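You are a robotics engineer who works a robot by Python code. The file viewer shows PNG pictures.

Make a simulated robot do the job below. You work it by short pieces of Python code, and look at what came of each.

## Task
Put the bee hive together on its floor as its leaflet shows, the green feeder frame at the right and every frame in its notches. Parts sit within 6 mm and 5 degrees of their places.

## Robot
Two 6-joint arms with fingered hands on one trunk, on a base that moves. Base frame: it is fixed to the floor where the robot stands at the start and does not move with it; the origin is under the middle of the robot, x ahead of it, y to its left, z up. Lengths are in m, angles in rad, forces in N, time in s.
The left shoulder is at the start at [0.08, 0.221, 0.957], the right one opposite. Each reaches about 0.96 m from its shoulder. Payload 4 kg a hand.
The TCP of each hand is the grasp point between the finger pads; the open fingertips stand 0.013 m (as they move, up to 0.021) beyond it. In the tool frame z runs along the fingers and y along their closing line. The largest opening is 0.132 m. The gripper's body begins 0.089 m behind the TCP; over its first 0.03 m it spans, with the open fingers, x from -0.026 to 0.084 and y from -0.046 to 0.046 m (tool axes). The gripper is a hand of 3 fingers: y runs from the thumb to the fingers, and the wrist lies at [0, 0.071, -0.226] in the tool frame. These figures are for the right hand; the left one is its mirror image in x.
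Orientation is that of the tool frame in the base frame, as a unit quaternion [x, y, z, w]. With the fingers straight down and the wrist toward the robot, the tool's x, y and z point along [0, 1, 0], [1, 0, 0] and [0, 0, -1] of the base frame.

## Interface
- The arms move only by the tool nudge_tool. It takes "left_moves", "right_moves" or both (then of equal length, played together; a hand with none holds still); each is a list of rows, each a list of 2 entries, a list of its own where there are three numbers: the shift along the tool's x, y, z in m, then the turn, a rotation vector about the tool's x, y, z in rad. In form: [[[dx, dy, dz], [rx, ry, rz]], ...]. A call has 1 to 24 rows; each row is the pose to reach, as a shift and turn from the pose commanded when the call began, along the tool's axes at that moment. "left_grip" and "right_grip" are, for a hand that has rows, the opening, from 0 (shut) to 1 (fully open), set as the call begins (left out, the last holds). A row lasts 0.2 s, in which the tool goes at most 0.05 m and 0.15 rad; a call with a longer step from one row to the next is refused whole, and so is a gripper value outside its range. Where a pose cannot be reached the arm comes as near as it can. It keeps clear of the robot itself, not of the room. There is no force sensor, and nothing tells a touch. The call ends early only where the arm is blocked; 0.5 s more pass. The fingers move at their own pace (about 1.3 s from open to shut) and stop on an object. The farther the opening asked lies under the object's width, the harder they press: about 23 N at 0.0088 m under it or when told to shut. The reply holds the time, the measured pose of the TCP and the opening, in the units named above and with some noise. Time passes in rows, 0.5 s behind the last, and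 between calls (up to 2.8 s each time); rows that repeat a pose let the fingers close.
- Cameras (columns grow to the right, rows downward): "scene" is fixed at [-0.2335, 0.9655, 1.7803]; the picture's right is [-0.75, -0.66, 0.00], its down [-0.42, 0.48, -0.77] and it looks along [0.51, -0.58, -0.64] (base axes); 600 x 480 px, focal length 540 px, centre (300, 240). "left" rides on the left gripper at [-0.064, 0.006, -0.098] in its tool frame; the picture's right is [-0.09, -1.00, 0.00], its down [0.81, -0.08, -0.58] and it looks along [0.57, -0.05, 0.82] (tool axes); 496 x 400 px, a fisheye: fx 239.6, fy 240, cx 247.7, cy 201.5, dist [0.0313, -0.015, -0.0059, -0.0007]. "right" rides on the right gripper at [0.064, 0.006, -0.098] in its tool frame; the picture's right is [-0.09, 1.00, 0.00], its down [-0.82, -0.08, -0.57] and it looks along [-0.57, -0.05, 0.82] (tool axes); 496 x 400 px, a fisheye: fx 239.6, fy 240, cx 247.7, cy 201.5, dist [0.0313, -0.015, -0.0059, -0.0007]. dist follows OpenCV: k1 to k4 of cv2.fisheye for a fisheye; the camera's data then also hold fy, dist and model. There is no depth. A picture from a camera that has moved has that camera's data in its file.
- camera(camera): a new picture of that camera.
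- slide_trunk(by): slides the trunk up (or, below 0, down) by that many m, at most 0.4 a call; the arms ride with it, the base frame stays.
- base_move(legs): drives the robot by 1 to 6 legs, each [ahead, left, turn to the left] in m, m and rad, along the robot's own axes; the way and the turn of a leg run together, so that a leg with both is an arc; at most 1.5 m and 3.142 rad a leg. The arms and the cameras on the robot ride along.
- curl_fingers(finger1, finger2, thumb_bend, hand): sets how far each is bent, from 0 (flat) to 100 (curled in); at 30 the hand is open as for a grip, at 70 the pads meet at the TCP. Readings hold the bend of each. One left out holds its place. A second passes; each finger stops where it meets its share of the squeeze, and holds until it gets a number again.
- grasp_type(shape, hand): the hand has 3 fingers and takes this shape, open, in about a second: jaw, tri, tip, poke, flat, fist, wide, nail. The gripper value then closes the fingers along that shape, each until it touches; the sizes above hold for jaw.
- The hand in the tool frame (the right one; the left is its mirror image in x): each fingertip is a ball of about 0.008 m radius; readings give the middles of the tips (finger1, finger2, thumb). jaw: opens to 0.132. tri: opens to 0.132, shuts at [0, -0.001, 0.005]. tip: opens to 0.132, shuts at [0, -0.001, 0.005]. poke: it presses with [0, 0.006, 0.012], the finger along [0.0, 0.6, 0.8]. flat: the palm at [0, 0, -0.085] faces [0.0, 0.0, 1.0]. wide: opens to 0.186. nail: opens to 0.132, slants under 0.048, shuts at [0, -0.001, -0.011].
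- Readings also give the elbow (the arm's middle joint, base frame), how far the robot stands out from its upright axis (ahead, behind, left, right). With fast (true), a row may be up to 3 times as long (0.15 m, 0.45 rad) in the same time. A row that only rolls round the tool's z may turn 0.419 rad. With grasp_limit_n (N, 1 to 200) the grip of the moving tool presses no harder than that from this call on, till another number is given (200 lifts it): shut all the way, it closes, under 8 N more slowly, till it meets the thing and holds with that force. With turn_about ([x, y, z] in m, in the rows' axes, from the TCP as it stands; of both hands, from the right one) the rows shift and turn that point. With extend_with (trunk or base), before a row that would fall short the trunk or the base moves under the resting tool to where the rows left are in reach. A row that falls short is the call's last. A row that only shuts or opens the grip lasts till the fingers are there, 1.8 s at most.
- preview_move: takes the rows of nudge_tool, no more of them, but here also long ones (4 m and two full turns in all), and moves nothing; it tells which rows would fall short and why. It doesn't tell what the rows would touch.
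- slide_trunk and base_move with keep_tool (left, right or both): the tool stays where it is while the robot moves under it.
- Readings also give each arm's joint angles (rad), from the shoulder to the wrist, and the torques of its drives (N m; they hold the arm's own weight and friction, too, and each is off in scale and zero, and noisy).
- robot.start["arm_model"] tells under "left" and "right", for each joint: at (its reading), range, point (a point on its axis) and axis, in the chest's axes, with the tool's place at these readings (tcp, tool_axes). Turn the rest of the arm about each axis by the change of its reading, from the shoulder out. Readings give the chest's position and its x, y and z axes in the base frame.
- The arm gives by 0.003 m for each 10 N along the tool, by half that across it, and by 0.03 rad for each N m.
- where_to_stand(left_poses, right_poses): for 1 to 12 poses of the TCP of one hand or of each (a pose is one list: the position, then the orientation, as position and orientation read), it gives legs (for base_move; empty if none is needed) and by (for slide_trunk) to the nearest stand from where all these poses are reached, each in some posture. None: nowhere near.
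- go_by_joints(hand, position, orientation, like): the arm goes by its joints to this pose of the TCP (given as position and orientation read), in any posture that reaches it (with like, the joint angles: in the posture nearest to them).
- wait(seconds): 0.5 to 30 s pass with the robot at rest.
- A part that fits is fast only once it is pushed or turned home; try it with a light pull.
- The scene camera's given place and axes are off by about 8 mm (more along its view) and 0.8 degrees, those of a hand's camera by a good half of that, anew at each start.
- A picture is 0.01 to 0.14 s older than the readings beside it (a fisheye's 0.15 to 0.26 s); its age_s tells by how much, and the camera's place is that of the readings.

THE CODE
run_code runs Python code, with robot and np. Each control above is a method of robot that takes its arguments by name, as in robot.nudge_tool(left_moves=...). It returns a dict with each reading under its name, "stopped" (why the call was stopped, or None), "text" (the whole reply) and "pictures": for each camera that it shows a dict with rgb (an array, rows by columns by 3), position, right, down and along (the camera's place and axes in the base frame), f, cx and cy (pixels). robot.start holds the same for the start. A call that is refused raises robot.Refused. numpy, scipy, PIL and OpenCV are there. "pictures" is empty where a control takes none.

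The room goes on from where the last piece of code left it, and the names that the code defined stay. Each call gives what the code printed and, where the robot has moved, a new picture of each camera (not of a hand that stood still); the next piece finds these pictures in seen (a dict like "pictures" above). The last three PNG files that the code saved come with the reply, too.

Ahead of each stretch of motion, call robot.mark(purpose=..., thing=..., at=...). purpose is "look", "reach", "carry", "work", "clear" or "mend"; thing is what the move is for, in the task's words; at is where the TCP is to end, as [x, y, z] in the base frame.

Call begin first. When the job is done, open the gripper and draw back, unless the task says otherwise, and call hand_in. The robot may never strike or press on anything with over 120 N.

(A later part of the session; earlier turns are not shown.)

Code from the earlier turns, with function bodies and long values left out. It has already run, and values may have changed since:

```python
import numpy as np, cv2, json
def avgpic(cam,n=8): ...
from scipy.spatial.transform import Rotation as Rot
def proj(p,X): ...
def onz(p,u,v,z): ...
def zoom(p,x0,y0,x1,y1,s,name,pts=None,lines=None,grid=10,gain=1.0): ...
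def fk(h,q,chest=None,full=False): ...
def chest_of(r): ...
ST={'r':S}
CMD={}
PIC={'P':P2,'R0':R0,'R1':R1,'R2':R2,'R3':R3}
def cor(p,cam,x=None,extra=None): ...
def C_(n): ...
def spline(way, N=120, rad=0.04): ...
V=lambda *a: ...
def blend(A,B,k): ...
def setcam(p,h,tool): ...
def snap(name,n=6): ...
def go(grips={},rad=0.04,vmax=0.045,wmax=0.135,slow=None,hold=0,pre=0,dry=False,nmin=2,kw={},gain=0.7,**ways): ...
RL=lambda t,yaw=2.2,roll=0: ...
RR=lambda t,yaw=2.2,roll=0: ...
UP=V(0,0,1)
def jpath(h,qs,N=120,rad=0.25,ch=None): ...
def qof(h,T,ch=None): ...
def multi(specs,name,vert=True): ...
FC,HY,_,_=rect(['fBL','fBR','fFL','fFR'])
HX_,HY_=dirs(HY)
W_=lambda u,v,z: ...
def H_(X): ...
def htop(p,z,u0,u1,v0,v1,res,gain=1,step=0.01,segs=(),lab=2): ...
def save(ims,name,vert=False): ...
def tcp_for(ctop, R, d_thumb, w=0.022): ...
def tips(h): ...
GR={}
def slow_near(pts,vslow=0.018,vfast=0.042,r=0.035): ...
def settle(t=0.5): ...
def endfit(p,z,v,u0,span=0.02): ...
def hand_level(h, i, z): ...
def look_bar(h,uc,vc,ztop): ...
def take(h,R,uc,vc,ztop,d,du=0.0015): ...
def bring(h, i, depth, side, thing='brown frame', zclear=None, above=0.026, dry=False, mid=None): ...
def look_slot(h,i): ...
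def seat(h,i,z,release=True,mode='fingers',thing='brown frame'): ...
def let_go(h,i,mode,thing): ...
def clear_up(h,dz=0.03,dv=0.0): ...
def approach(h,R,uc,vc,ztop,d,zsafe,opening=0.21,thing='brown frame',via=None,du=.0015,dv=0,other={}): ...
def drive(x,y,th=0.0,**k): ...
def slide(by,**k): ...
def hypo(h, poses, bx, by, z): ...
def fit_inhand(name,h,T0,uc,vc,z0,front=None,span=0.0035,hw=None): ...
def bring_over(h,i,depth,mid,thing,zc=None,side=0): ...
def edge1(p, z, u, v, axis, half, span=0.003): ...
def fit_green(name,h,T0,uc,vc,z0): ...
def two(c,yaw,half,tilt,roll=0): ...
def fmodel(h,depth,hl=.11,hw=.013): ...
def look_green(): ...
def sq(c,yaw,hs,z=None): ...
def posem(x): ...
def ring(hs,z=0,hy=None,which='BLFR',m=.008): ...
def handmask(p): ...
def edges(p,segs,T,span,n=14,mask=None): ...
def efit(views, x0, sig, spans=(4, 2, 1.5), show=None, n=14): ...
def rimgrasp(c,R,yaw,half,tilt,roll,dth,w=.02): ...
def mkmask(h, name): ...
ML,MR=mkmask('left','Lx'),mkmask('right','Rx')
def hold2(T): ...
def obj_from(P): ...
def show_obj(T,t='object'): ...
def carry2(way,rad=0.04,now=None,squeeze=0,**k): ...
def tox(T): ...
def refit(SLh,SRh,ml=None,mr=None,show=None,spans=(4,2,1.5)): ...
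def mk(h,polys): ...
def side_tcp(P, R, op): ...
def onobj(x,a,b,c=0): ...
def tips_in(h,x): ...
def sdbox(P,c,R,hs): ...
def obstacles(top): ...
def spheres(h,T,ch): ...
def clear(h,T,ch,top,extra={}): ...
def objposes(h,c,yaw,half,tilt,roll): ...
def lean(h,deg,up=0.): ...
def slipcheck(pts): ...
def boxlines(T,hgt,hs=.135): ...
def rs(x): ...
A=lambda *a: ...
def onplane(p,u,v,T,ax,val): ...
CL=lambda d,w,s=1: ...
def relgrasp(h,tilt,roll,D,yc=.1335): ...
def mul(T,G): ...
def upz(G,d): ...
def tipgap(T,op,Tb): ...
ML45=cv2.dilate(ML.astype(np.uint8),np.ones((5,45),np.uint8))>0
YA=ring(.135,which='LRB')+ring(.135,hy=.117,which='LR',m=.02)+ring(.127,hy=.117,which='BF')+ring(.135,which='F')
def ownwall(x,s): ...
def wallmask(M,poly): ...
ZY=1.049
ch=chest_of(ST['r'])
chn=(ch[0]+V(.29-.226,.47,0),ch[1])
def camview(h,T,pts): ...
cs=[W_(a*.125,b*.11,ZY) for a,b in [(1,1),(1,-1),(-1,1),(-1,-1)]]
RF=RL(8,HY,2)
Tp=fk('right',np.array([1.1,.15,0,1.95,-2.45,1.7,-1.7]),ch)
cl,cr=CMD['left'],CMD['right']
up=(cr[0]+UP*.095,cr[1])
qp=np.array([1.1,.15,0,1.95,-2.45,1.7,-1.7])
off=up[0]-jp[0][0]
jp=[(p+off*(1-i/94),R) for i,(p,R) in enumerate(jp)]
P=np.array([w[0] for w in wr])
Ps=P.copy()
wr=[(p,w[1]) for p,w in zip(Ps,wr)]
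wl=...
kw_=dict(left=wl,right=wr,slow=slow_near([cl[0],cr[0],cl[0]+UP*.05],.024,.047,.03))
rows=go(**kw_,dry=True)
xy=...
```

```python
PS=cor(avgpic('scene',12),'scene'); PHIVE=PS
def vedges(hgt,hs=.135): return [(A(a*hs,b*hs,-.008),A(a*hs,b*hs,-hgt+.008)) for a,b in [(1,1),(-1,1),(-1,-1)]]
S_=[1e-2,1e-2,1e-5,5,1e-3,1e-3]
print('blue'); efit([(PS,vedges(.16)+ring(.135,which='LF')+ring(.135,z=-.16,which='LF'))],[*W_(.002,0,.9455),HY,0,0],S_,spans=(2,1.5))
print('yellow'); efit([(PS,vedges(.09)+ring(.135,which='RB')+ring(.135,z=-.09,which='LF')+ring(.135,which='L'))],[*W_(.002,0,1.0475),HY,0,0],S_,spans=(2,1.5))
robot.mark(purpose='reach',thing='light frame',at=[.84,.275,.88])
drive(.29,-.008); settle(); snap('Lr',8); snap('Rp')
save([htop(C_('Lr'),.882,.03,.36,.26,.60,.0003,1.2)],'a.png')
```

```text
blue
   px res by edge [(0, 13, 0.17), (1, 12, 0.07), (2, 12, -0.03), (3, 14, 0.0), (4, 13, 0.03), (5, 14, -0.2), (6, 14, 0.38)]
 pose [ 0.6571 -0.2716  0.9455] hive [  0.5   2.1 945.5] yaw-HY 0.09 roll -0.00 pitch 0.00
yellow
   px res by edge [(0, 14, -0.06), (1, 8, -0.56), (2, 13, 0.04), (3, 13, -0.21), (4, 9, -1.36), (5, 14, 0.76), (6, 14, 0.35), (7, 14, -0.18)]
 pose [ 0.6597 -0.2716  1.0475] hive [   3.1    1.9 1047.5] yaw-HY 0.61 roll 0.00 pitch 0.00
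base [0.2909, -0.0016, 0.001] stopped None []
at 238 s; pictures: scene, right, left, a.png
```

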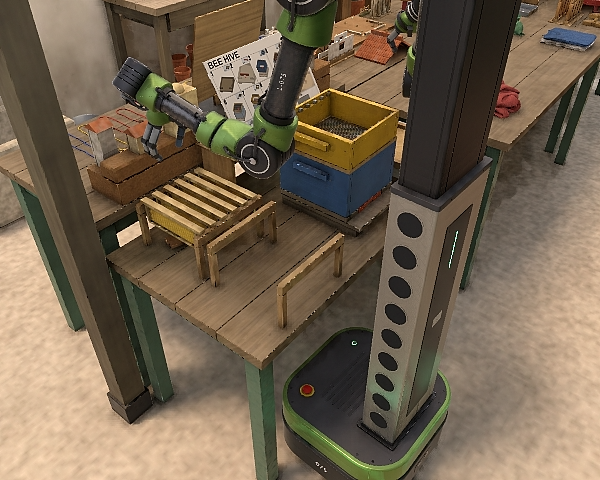

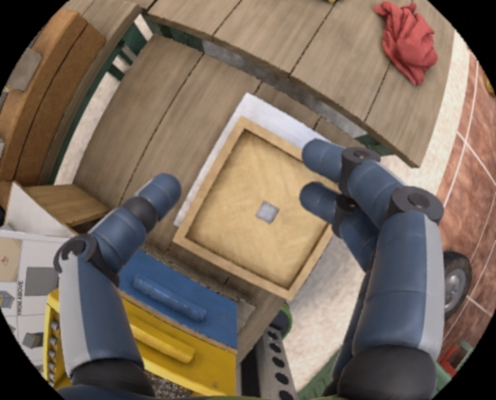

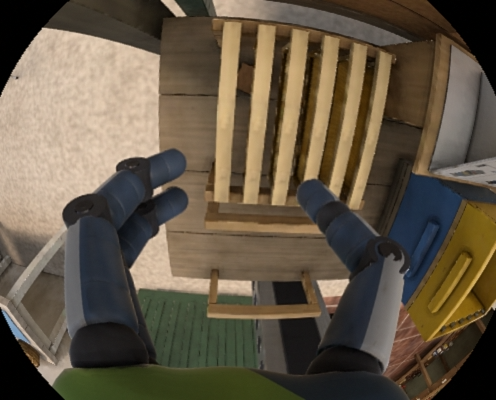

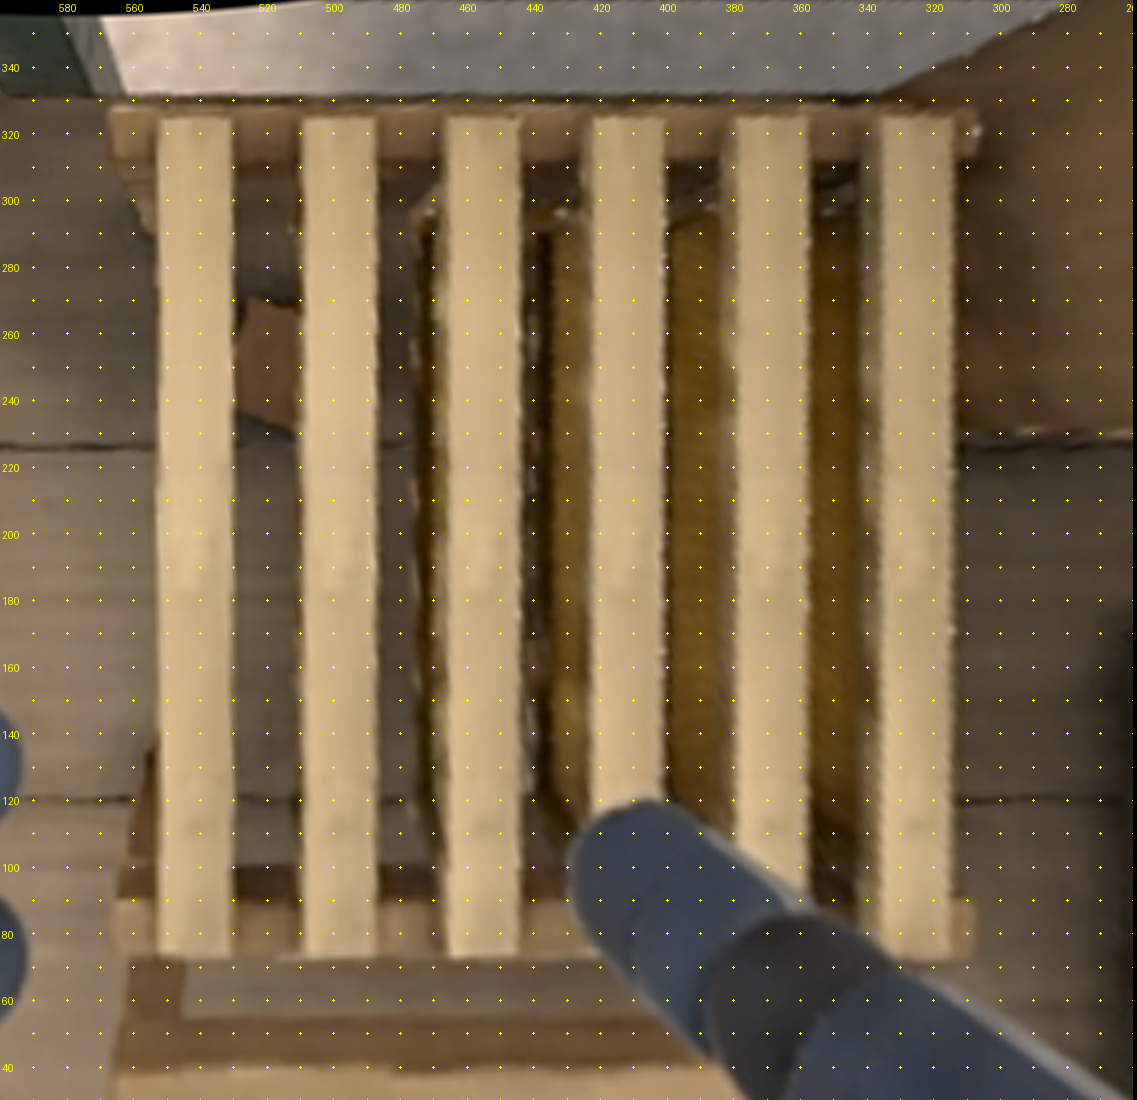

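```python
ZB=1.0475; BOXU,BOXV,BOXYAW=.003,.002,.15; LU=.1996; ZL=.884; LV=[.5415,.4986,.4556,.4126,.3697,.3265]
q=C_('Lr'); print([ (H_(onz(q,u,v,.94))*1000).round() for u,v in [(436,35),(428,110),(414,170)]])
RS6=RL(8,HY,1)
def reach_frame(k,R,d,via,opening=.2,dv=0):
    g=tcp_for(W_(LU+.001,LV[k]+dv,ZL),R,d); c=CMD['left']
    robot.mark(purpose='reach',thing='light frame',at=g.tolist())
    way=via+[(V(*g[:2],ZL+.065),R),(g+UP*.018,R)]
    go(left=way,rad=[0]+[.025]*min(1,len(via))+[.06]*max(0,len(via)-1)+[.045,0],slow=slow_near([g+UP*.018]+([c[0]] if via else []),0.016,0.047,0.03),grips={'left':opening})
    settle(); return look_bar('left',LU,LV[k],ZL)
print(reach_frame(0,RS6,.004,[]))
```

```text
[array([366., 279., 940.]), array([256., 279., 940.]), array([169., 277., 940.])]
t 240.0 rows 6 stopped None chest z 1.5779
   left [0.8384 0.273  0.9009] err mm [-0.1 -1.3 -0.7] deg [-0.2   0.09  0.08] w 0.0275 q [ 0.28  0.23  0.    1.17  0.73 -1.5   1.18]
   u 270  L 551.9 (15.2)  R 530.1 (17.2)  w 21.8  mid 541.0
   u 250  L 551.8 (13.3)  R 530.2 (16.4)  w 21.6  mid 541.0
   u 230  L 551.3 (10.3)  R 530.2 (15.0)  w 21.1  mid 540.8
   u 150  L 551.6 (9.9)  R 530.3 (6.8)  w 21.3  mid 541.0
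   u 125  L 551.4 (13.6)  R 530.3 (8.0)  w 21.1  mid 540.9
   u 100  L 551.8 (8.5)  R 530.3 (11.9)  w 21.5  mid 541.1
 bar v 541.2 yaw -0.06 end -124.8 -> top is -0.1 mm higher than taken
[[212.8085 561.0388 897.7307]
 [188.1726 560.7909 894.1107]
 [200.7222 518.8348 897.3351]]
(np.float64(0.5412200915481444), np.float64(-0.0606958723631552), np.float64(-0.00014529777566280467))
at 240 s; pictures: scene, left, a.png
```

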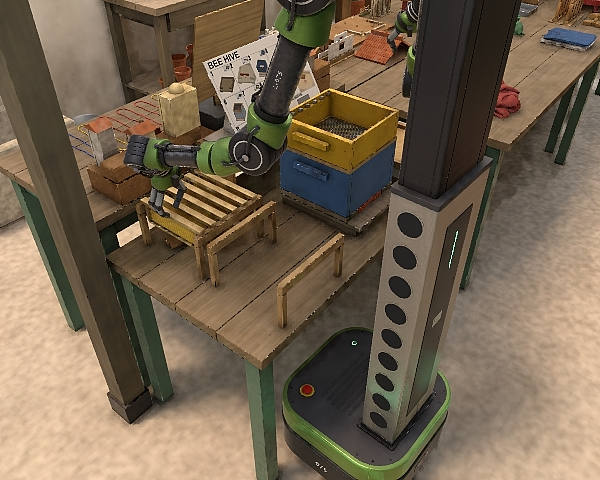

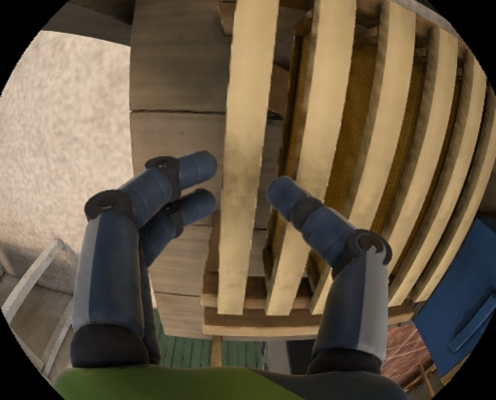

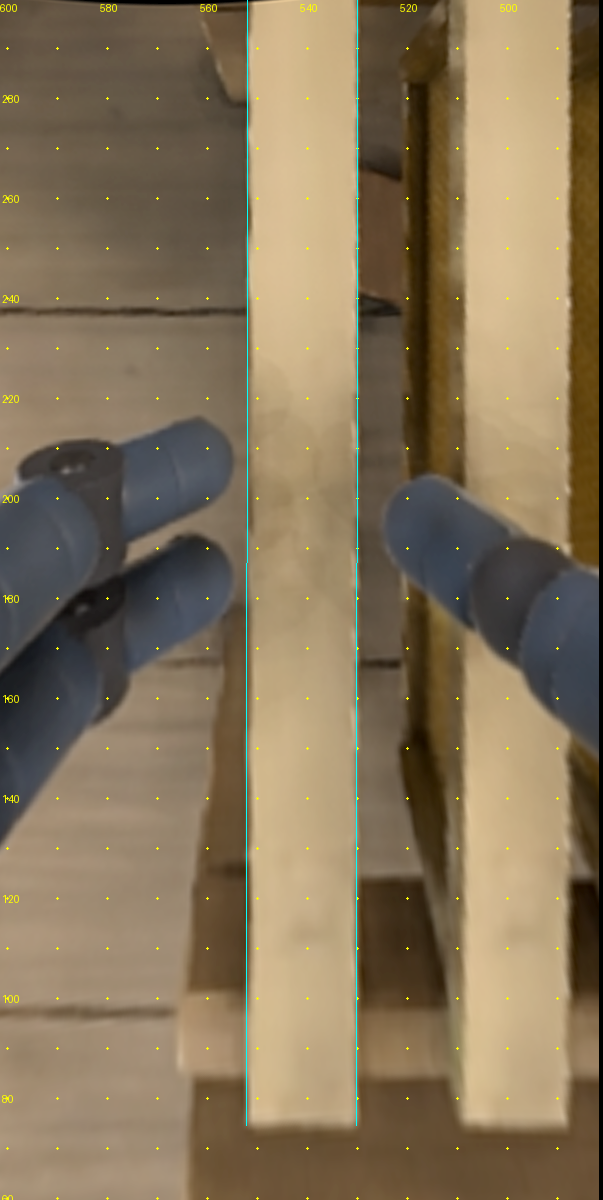

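```python
TK=take('left',RS6,LU,.5411,ZL,.0042,du=.001)
PS=cor(avgpic('scene',6),'scene')
zoom(PS,125,170,235,280,8,'b.png',lines=[(W_(LU-.105,.552,ZL-d),W_(LU+.105,.552,ZL-d)) for d in (0,.075)])
```

```text
t 241.4 rows 2 stopped None chest z 1.5779
   left [0.8385 0.2752 0.8842] err mm [0.  1.3 0.7] deg [ 0.07 -0.22  0.  ] w 0.0275 q [ 0.28  0.24  0.    1.1   0.73 -1.45  1.13]
[[212.9154 563.2971 881.0299]
 [188.2991 563.0967 877.276 ]
 [200.7793 521.1106 880.3771]]
t 242.4 left [0.8383 0.2751 0.8837] w 0.0202 [[-0.0109, 0.0176, 0.0046], [0.012, 0.0175, 0.005], [-0.0004, -0.0155, 0.002]] [-2.88, 21.21, 0.27, 7.62, 0.95, -0.33, -0.52]
[[211.3445 559.9058 880.4441]
 [188.7359 559.798  876.7809]
 [200.5066 526.8516 882.0484]]
 in hand: dv 0.9 mm dz 0.1 mm yaw -0.17 pitch(front up) -0.27; end -124.2; res [ 0.8 -0.2  0.1  0.  -0.4  0.  -0.5 -0.1 -0.5 -0.1  1.  -0.6  0.3  0.4  0.   0.1 -0.1]
at 242 s; pictures: scene, left, a.png, b.png
```

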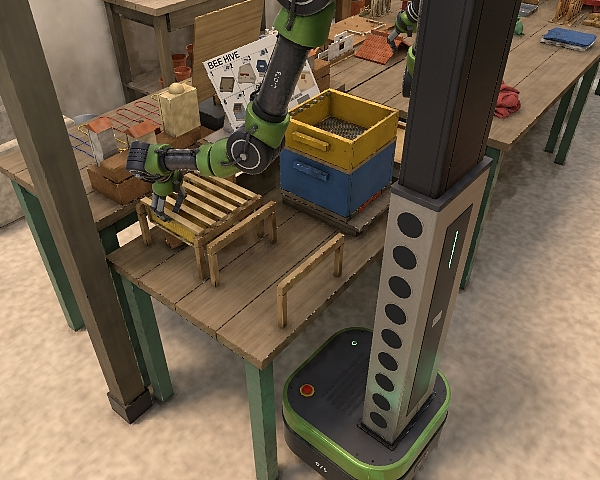

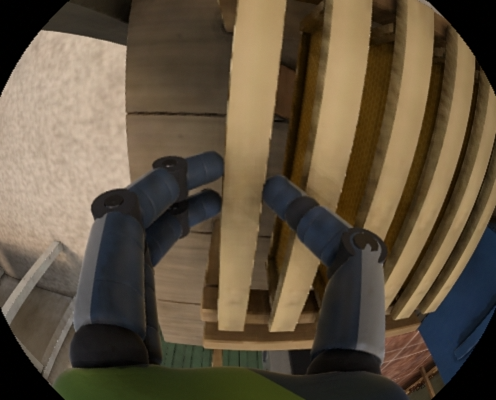

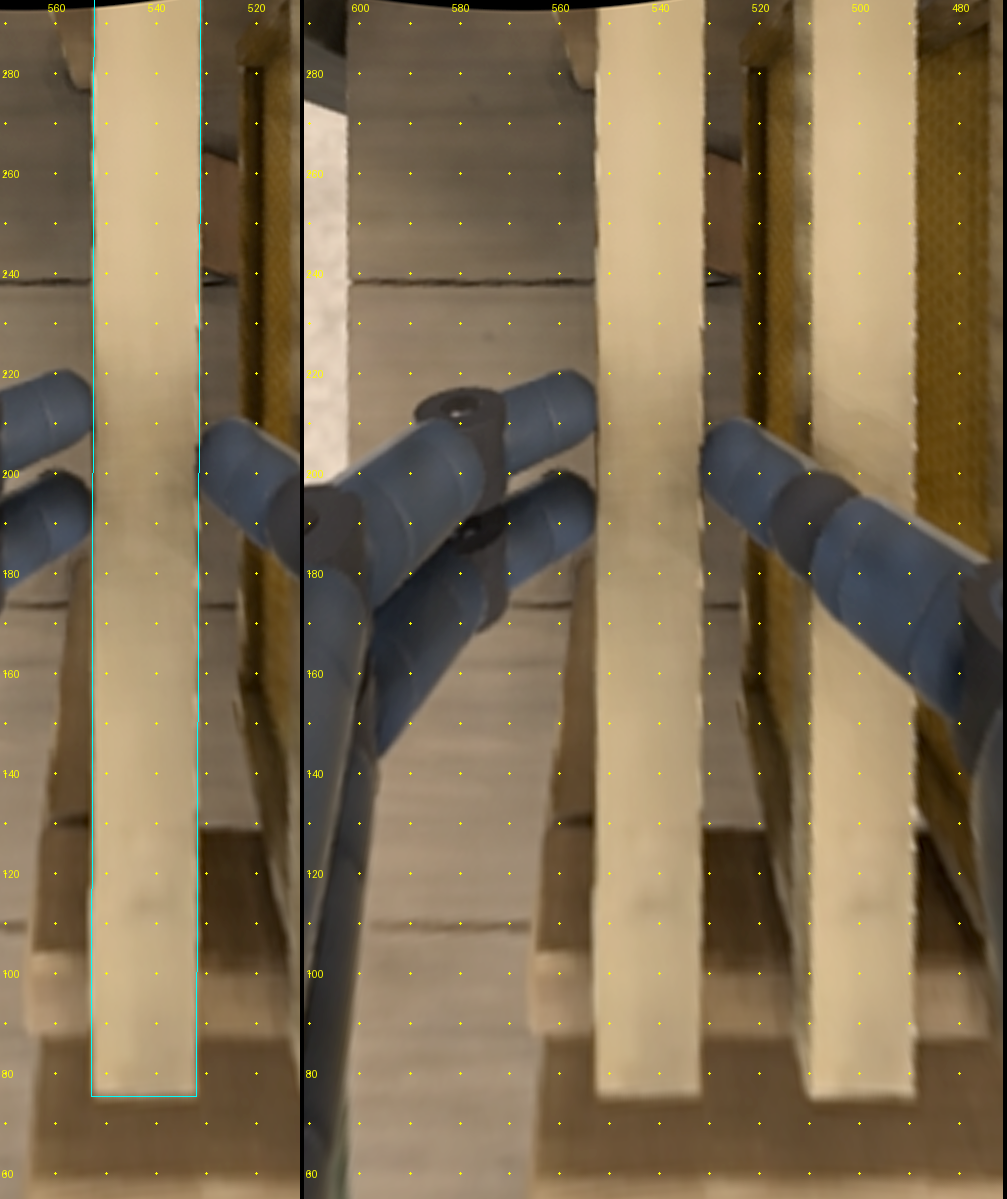

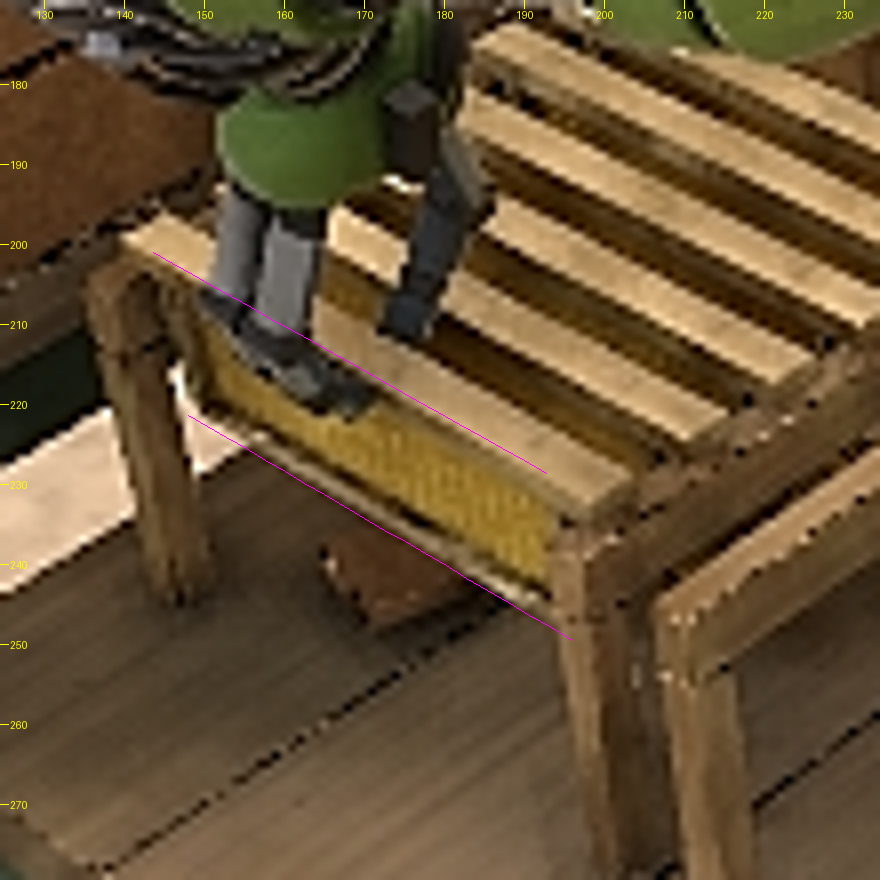

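```python
DL=.077
def look_box(n='Lc'):
    global xy
    xy=efit([(C_(n),YA,MF)],[*W_(BOXU,BOXV,ZB),HY+BOXYAW,0,0],[.02,.02,.004,5,.5,.5],spans=(4,2,1.5)); return xy
MF=ML|mk('left',[[(236,0),(290,0),(268,200),(246,335),(216,335),(220,200)]])
def bring_light(i,above,side=0,dry=False):
    c=CMD['left']; T2=hand_level('left',i,ZB+above); T1=(hand_level('left',i,ZB+DL+.02)[0]+HY_*side,T2[1]); cv=H_(c[0])[1]
    robot.mark(purpose='carry',thing='light frame',at=hand_level('left',i,ZB+.002)[0].tolist())
    way=[(V(*c[0][:2],c[0][2]+DL+.02),c[1]),(W_(.05,min(.27,cv-.06),T1[0][2]+.003),T2[1]),T1]; rad=[0,.025,.06]
    if above<DL: way+=[(T2[0]+UP*.012,T2[1]),T2]; rad+=[.014,.01]
    r=go(left=way,rad=rad+[0],slow=slow_near([c[0],T1[0],T2[0]],.016,.045,.035),dry=dry)
    if not dry: settle(); look_slot('left',i); print(tips('left')*1000)
    return r
rows=bring_light(5,DL+.02,dry=True); ch=chest_of(ST['r'])
print([round(min(v for k,v in clear('left',T,ch,ZB).items() if k in('hive','leaflet','shelf')),3) for T in rows['left']])
if len(rows['left'])<=24: bring_light(5,DL+.02); look_box()
```

```text
check left min margin 0.31 at 5/23 lowest elbow [0.3872 0.2162 1.2019]
rows 23 every row is in reach
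[0.242, 0.246, 0.253, 0.256, 0.239, 0.219, 0.197, 0.18, 0.171, 0.17, 0.177, 0.19, 0.196, 0.182, 0.171, 0.167, 0.167, 0.167, 0.166, 0.166, 0.166, 0.166, 0.166]
t 248.0 rows 23 stopped None chest z 1.5781
   left [ 0.6632 -0.365   1.1441] err mm [ 0.2  0.4 -0.1] deg [ 0.11 -0.05 -0.35] w 0.0201 q [-1.1   0.58  0.    1.34  0.19 -1.22  2.65]
 in hand: dv 1.8 mm dz 0.1 mm yaw -0.79 pitch(front up) -0.20; end -124.4; res [ 0.4  0.1  0.2 -0.2 -0.5  0.1 -0.2 -4.2 -0.4  0.6  1.4  0.   0.2 -0.2  0.   0.1 -0.1]
 frame (array([ 129.3107,  -92.6114, 1144.7614]), array([-120.6634,  -89.1277, 1143.8695]))  slot v -92.2
[[  17.685   -75.0813 1139.7087]
 [  -6.4818  -75.563  1137.0415]
 [   4.5643 -108.8256 1141.6548]]
   px res by edge [(0, 14, -0.02), (1, 10, -0.02), (2, 4, -0.0), (3, 13, 0.09), (5, 6, 0.05), (6, 3, -0.08), (7, 3, 0.11)]
 pose [ 0.661  -0.2712  1.0475] hive [   4.5    2.3 1047.5] yaw-HY -0.08 roll -0.70 pitch -0.21
at 249 s; pictures: scene, left, a.png, b.png
```

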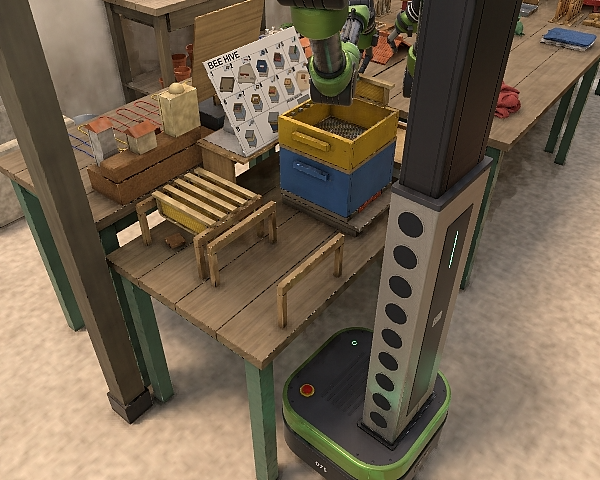

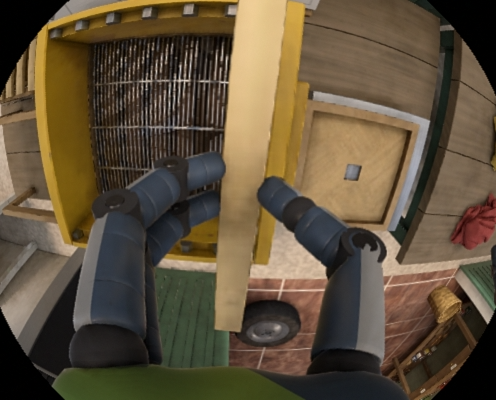

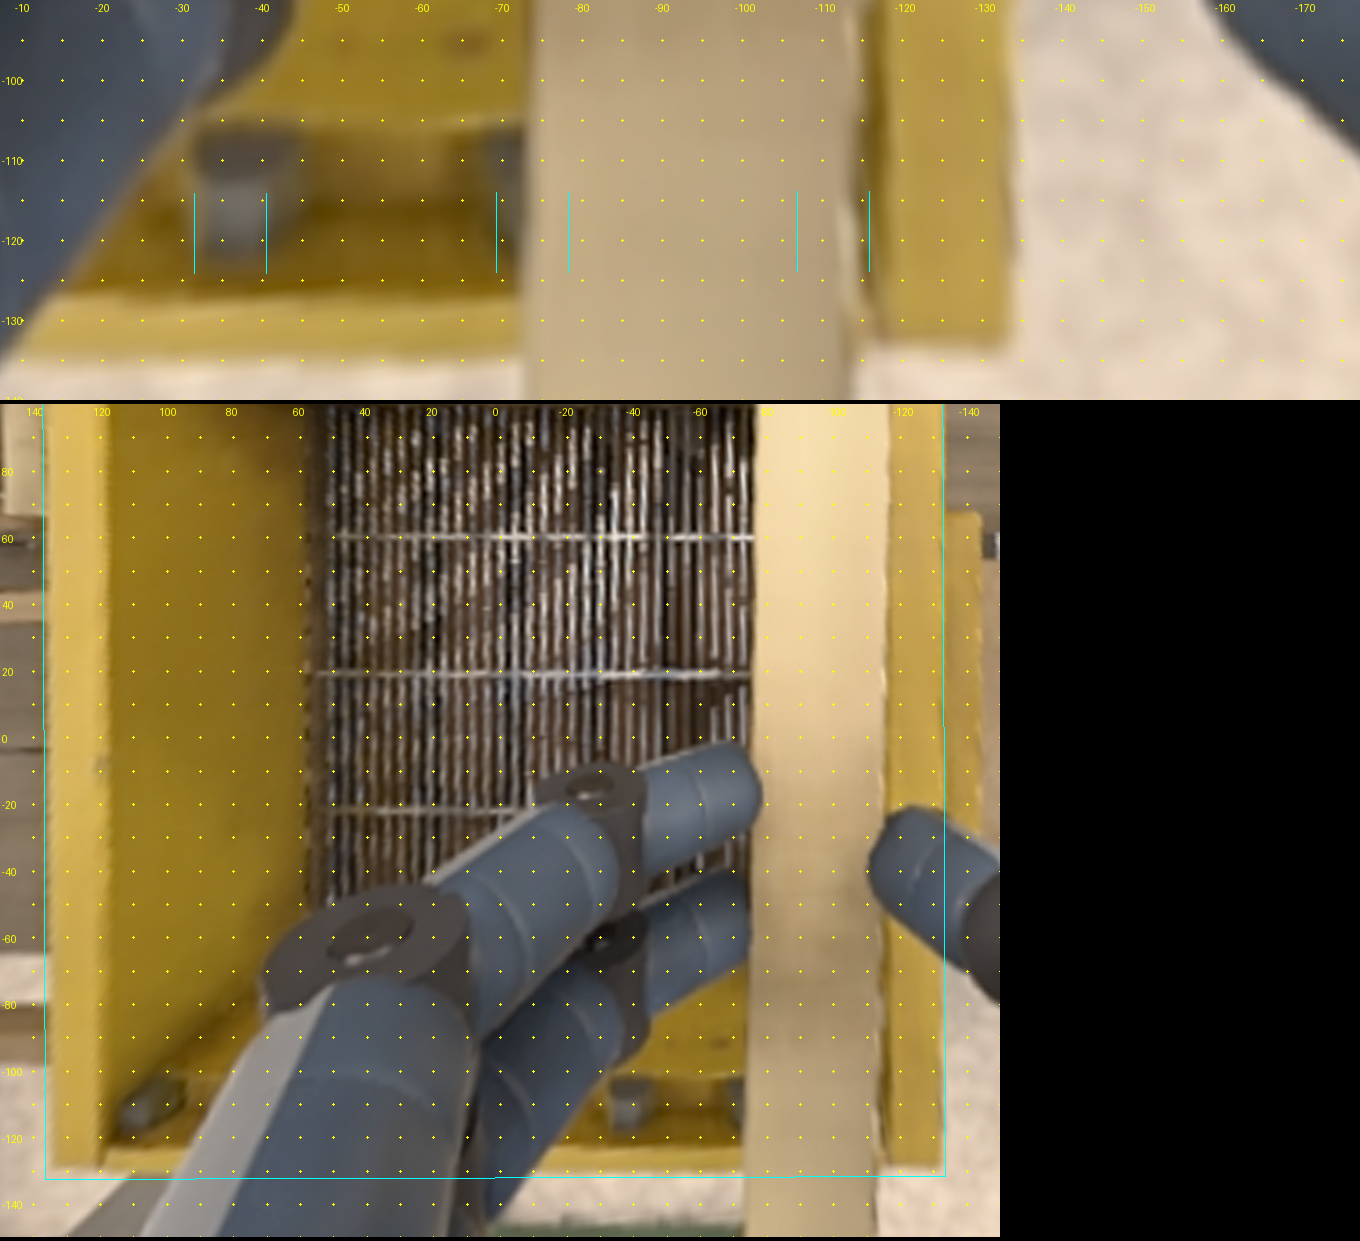

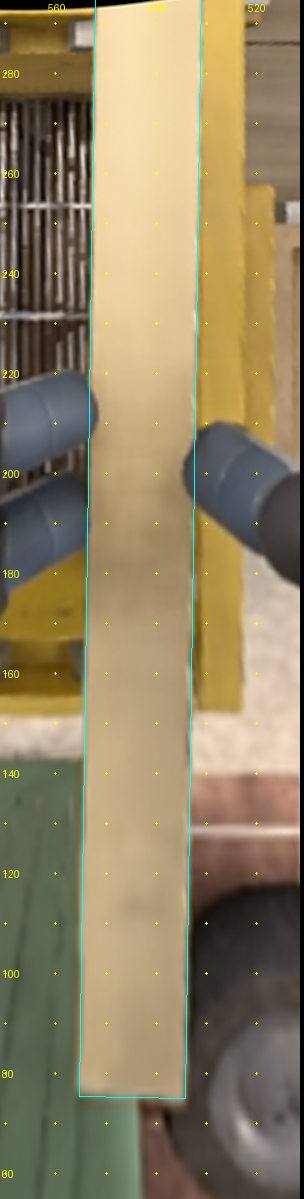

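```python
PS=cor(avgpic('scene',8),'scene'); snap('Rp')
multi([(PS,340,60,410,125,12,dict(lines=fmodel('left',.076,.105,.011))),(PS,340,60,410,125,12,{})],'a.png',False)
multi([(C_('Lc'),200,150,300,350,5,{}),(C_('La'),200,150,300,350,5,{})],'b.png',False)
print(ST['r']['left_fingertips'])
```

```text
[[-0.0123, 0.0165, 0.0059], [0.012, 0.016, 0.0051], [0.0004, -0.0173, 0.0026]]
at 249 s; pictures: a.png, b.png
```

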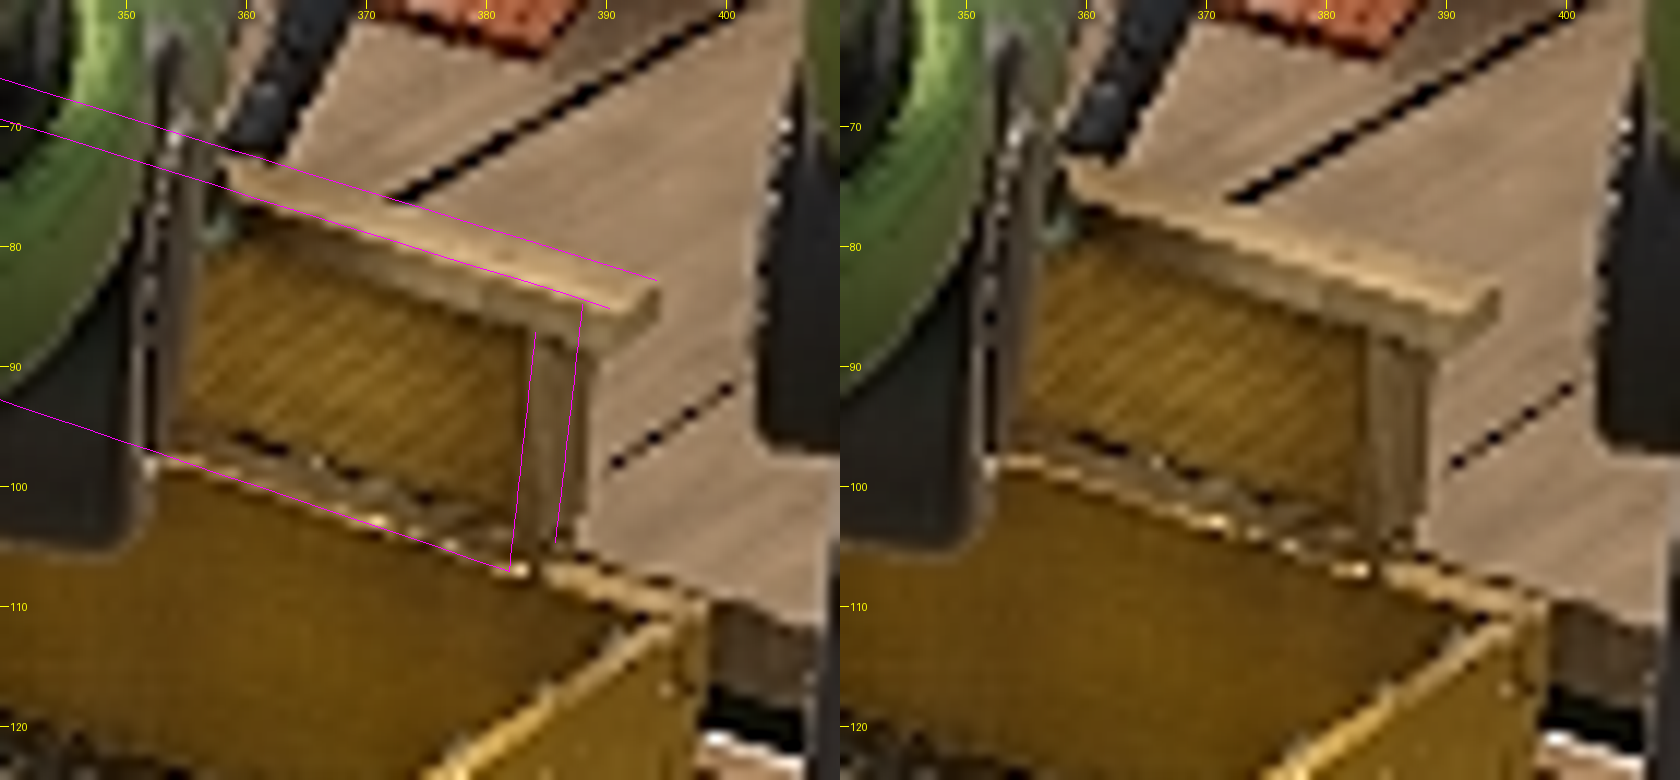

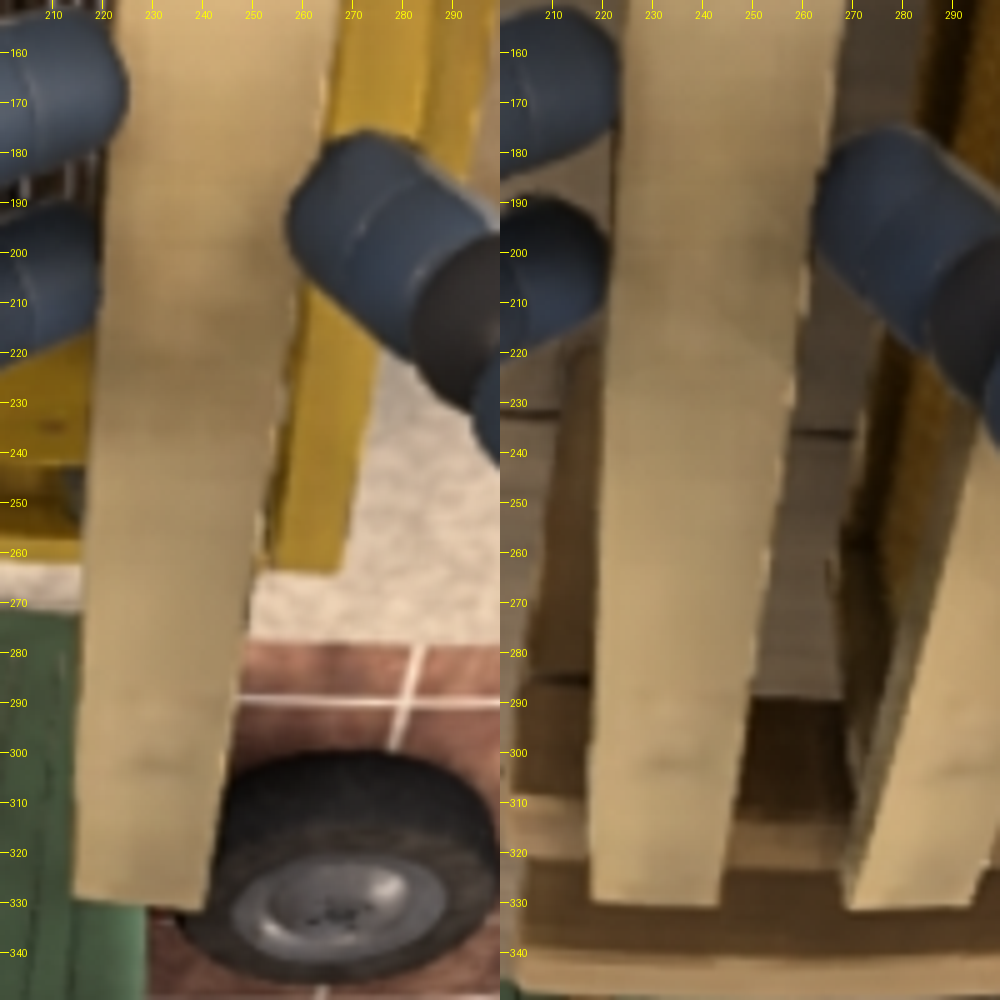

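```python
BOXU,BOXV,BOXYAW=.0045,.0015,0.
def rolled(T,deg):
    Q=Rot.from_rotvec(np.radians(deg)*HX_).as_matrix(); c=T[0]+T[1]@GR['left'][0]; return c+Q@(T[0]-c),Q@T[1]
T1=rolled(hand_level('left',5,ZB+DL+.008),5); T2=rolled(hand_level('left',5,ZB+.028),5); c=CMD['left']
go(left=[(T1[0]+HY_*.002,T1[1]),T2],rad=[0,.008,0],slow=slow_near([c[0],T1[0],T2[0]],.012,.022,.02),wmax=.06)
settle(); look_slot('left',5); print(tips('left')*1000)
```

```text
t 250.3 rows 6 stopped None chest z 1.5781
   left [ 0.6638 -0.3665  1.0738] err mm [-0.8  0.3 -1.3] deg [-0.12  0.04  0.22] w 0.02 q [-1.12  0.61  0.    1.1   0.15 -1.08  2.66]
 in hand: dv 1.4 mm dz 0.4 mm yaw -0.43 pitch(front up) 0.33; end -126.7; res [ 0.8 -0.5  0.5 -0.2 -0.  -0.2 -0.5 -0.4  0.7 -0.2 -0.1 -0.4  0.9  0.1  0.   0.6  0.1]
 frame (array([ 128.8183,  -91.5112, 1073.496 ]), array([-121.1629,  -94.1963, 1074.9737]))  slot v -92.7
[[  16.8936  -76.0473 1070.7434]
 [  -7.3164  -77.1077 1069.1177]
 [   4.3753 -110.0627 1069.8133]]
at 251 s; pictures: scene, left, a.png, b.png
```

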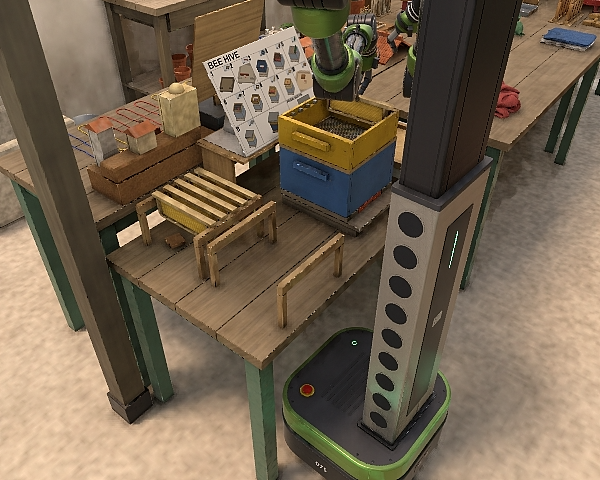

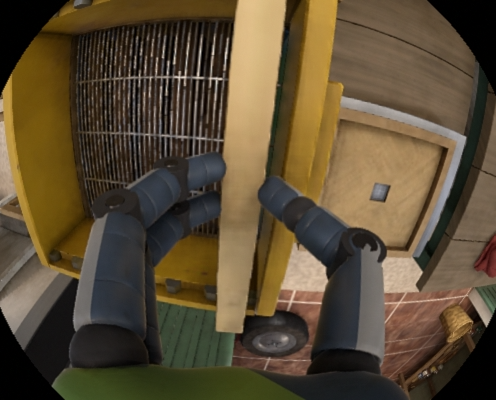

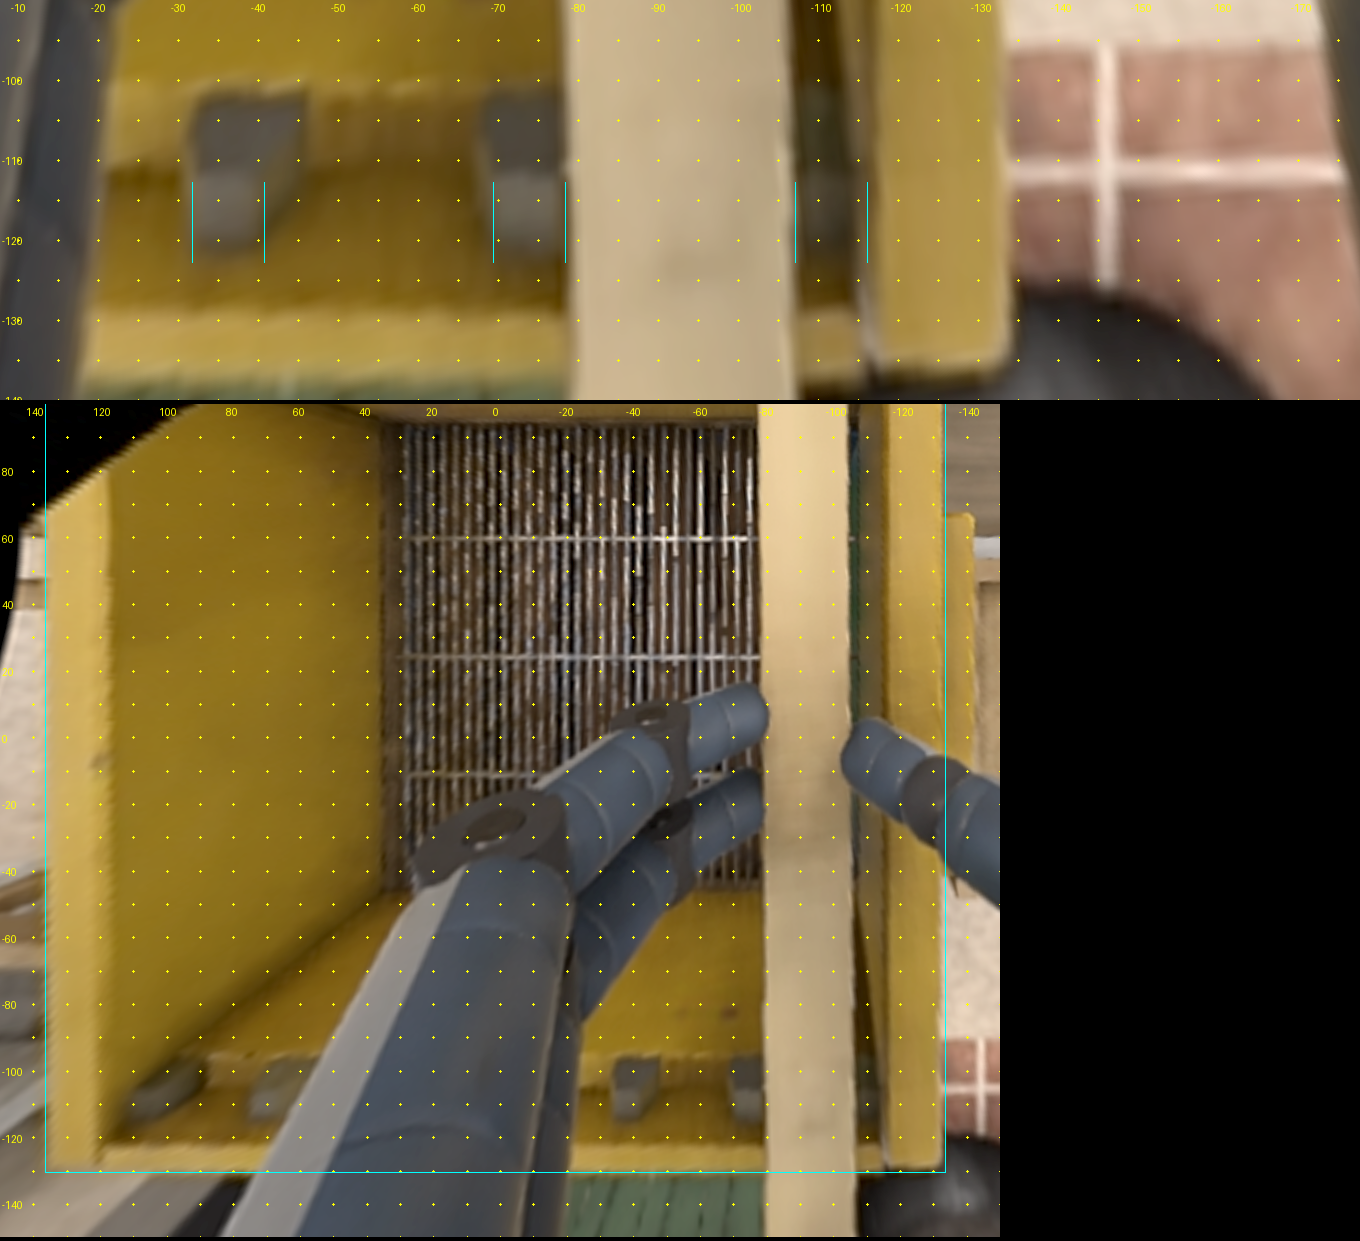

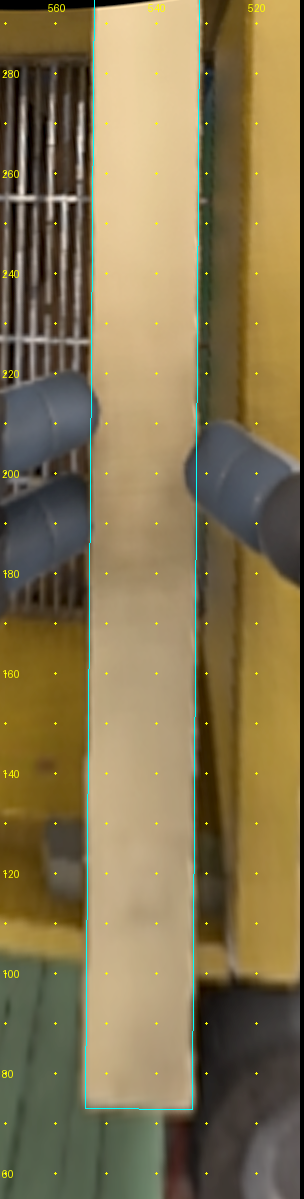

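```python
seat('left',5,ZB+0.0125,mode=0.2,thing='light frame')
```

```text
t 251.7 rows 3 stopped None chest z 1.5781
   left [ 0.6635 -0.3662  1.0603] err mm [-1.1  0.1  0.9] deg [0.07 0.07 0.03] w 0.02 q [-1.12  0.61  0.    1.06  0.16 -1.05  2.64]
 frame (array([ 128.4298,  -92.4502, 1060.0269]), array([-121.5641,  -92.583 , 1061.7572])) slot v -92.7 [-2.42, 31.13, 0.19, 8.9, 0.49, 0.06, -0.38] [65.0, 66.0, 64.0]
t 252.7 left [ 0.6635 -0.366   1.0603] w 0.0262 [[-0.0124, 0.0205, 0.0057], [0.0112, 0.0195, 0.0044], [0.0007, -0.0201, 0.0031]] [-2.73, 29.32, 0.38, 7.99, 0.43, 0.12, -0.41]
[[-0.0124, 0.0205, 0.0057], [0.0112, 0.0195, 0.0044], [0.0007, -0.0201, 0.0031]]
at 253 s; pictures: scene, left, a.png
```

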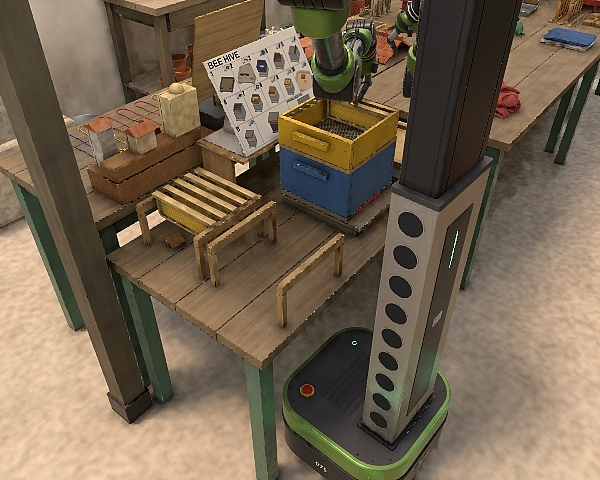

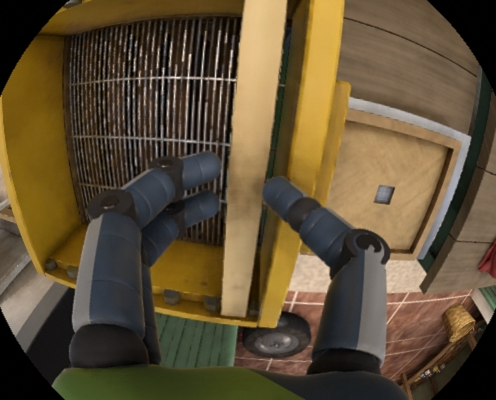

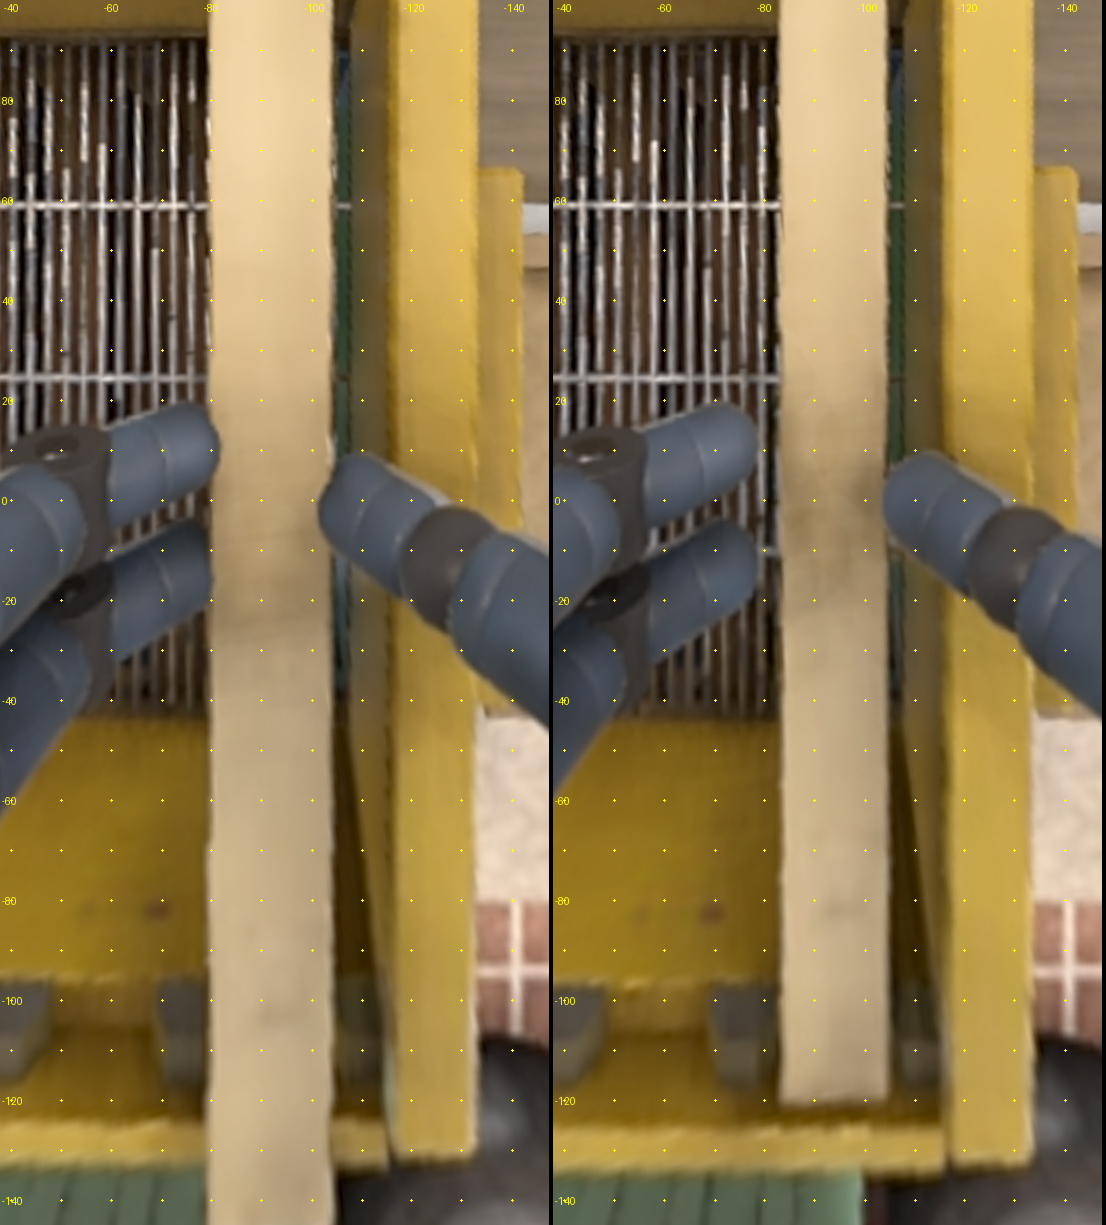

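```python
RM=RL(7,HY,-2)
def back_via(R,k):
    c=CMD['left']; return [(V(*c[0][:2],ZB+.045),c[1]),(W_(.05,min(.25,LV[k]-.07),ZB+.04),R)]
print(reach_frame(1,RM,.005,back_via(RM,1),dv=.0005))
```

```text
t 258.0 rows 20 stopped None chest z 1.5772
   left [0.8394 0.2306 0.9024] err mm [-0.5 -1.1  0.8] deg [ 0.25  0.15 -0.11] w 0.0268 q [ 0.16  0.2   0.    1.22  0.68 -1.44  1.3 ]
   u 270  L 508.5 (14.2)  R 487.2 (15.7)  w 21.3  mid 497.8
   u 250  L 508.9 (15.4)  R 487.2 (16.3)  w 21.7  mid 498.0
   u 230  L 508.5 (10.7)  R 487.2 (11.3)  w 21.3  mid 497.8
   u 150  L 508.9 (9.0)  R 487.2 (6.6)  w 21.7  mid 498.0
   u 125  L 508.5 (9.6)  R 487.2 (9.1)  w 21.3  mid 497.8
   u 100  L 508.5 (8.1)  R 487.4 (8.4)  w 21.1  mid 497.9
 bar v 498.2 yaw -0.04 end -124.9 -> top is -0.1 mm higher than taken
[[212.1713 518.6444 899.6575]
 [188.0435 519.5012 896.7857]
 [199.7049 475.856  897.782 ]]
(np.float64(0.498224750694785), np.float64(-0.03933991727241195), np.float64(-7.226891867665585e-05))
at 258 s; pictures: scene, left, a.png
```

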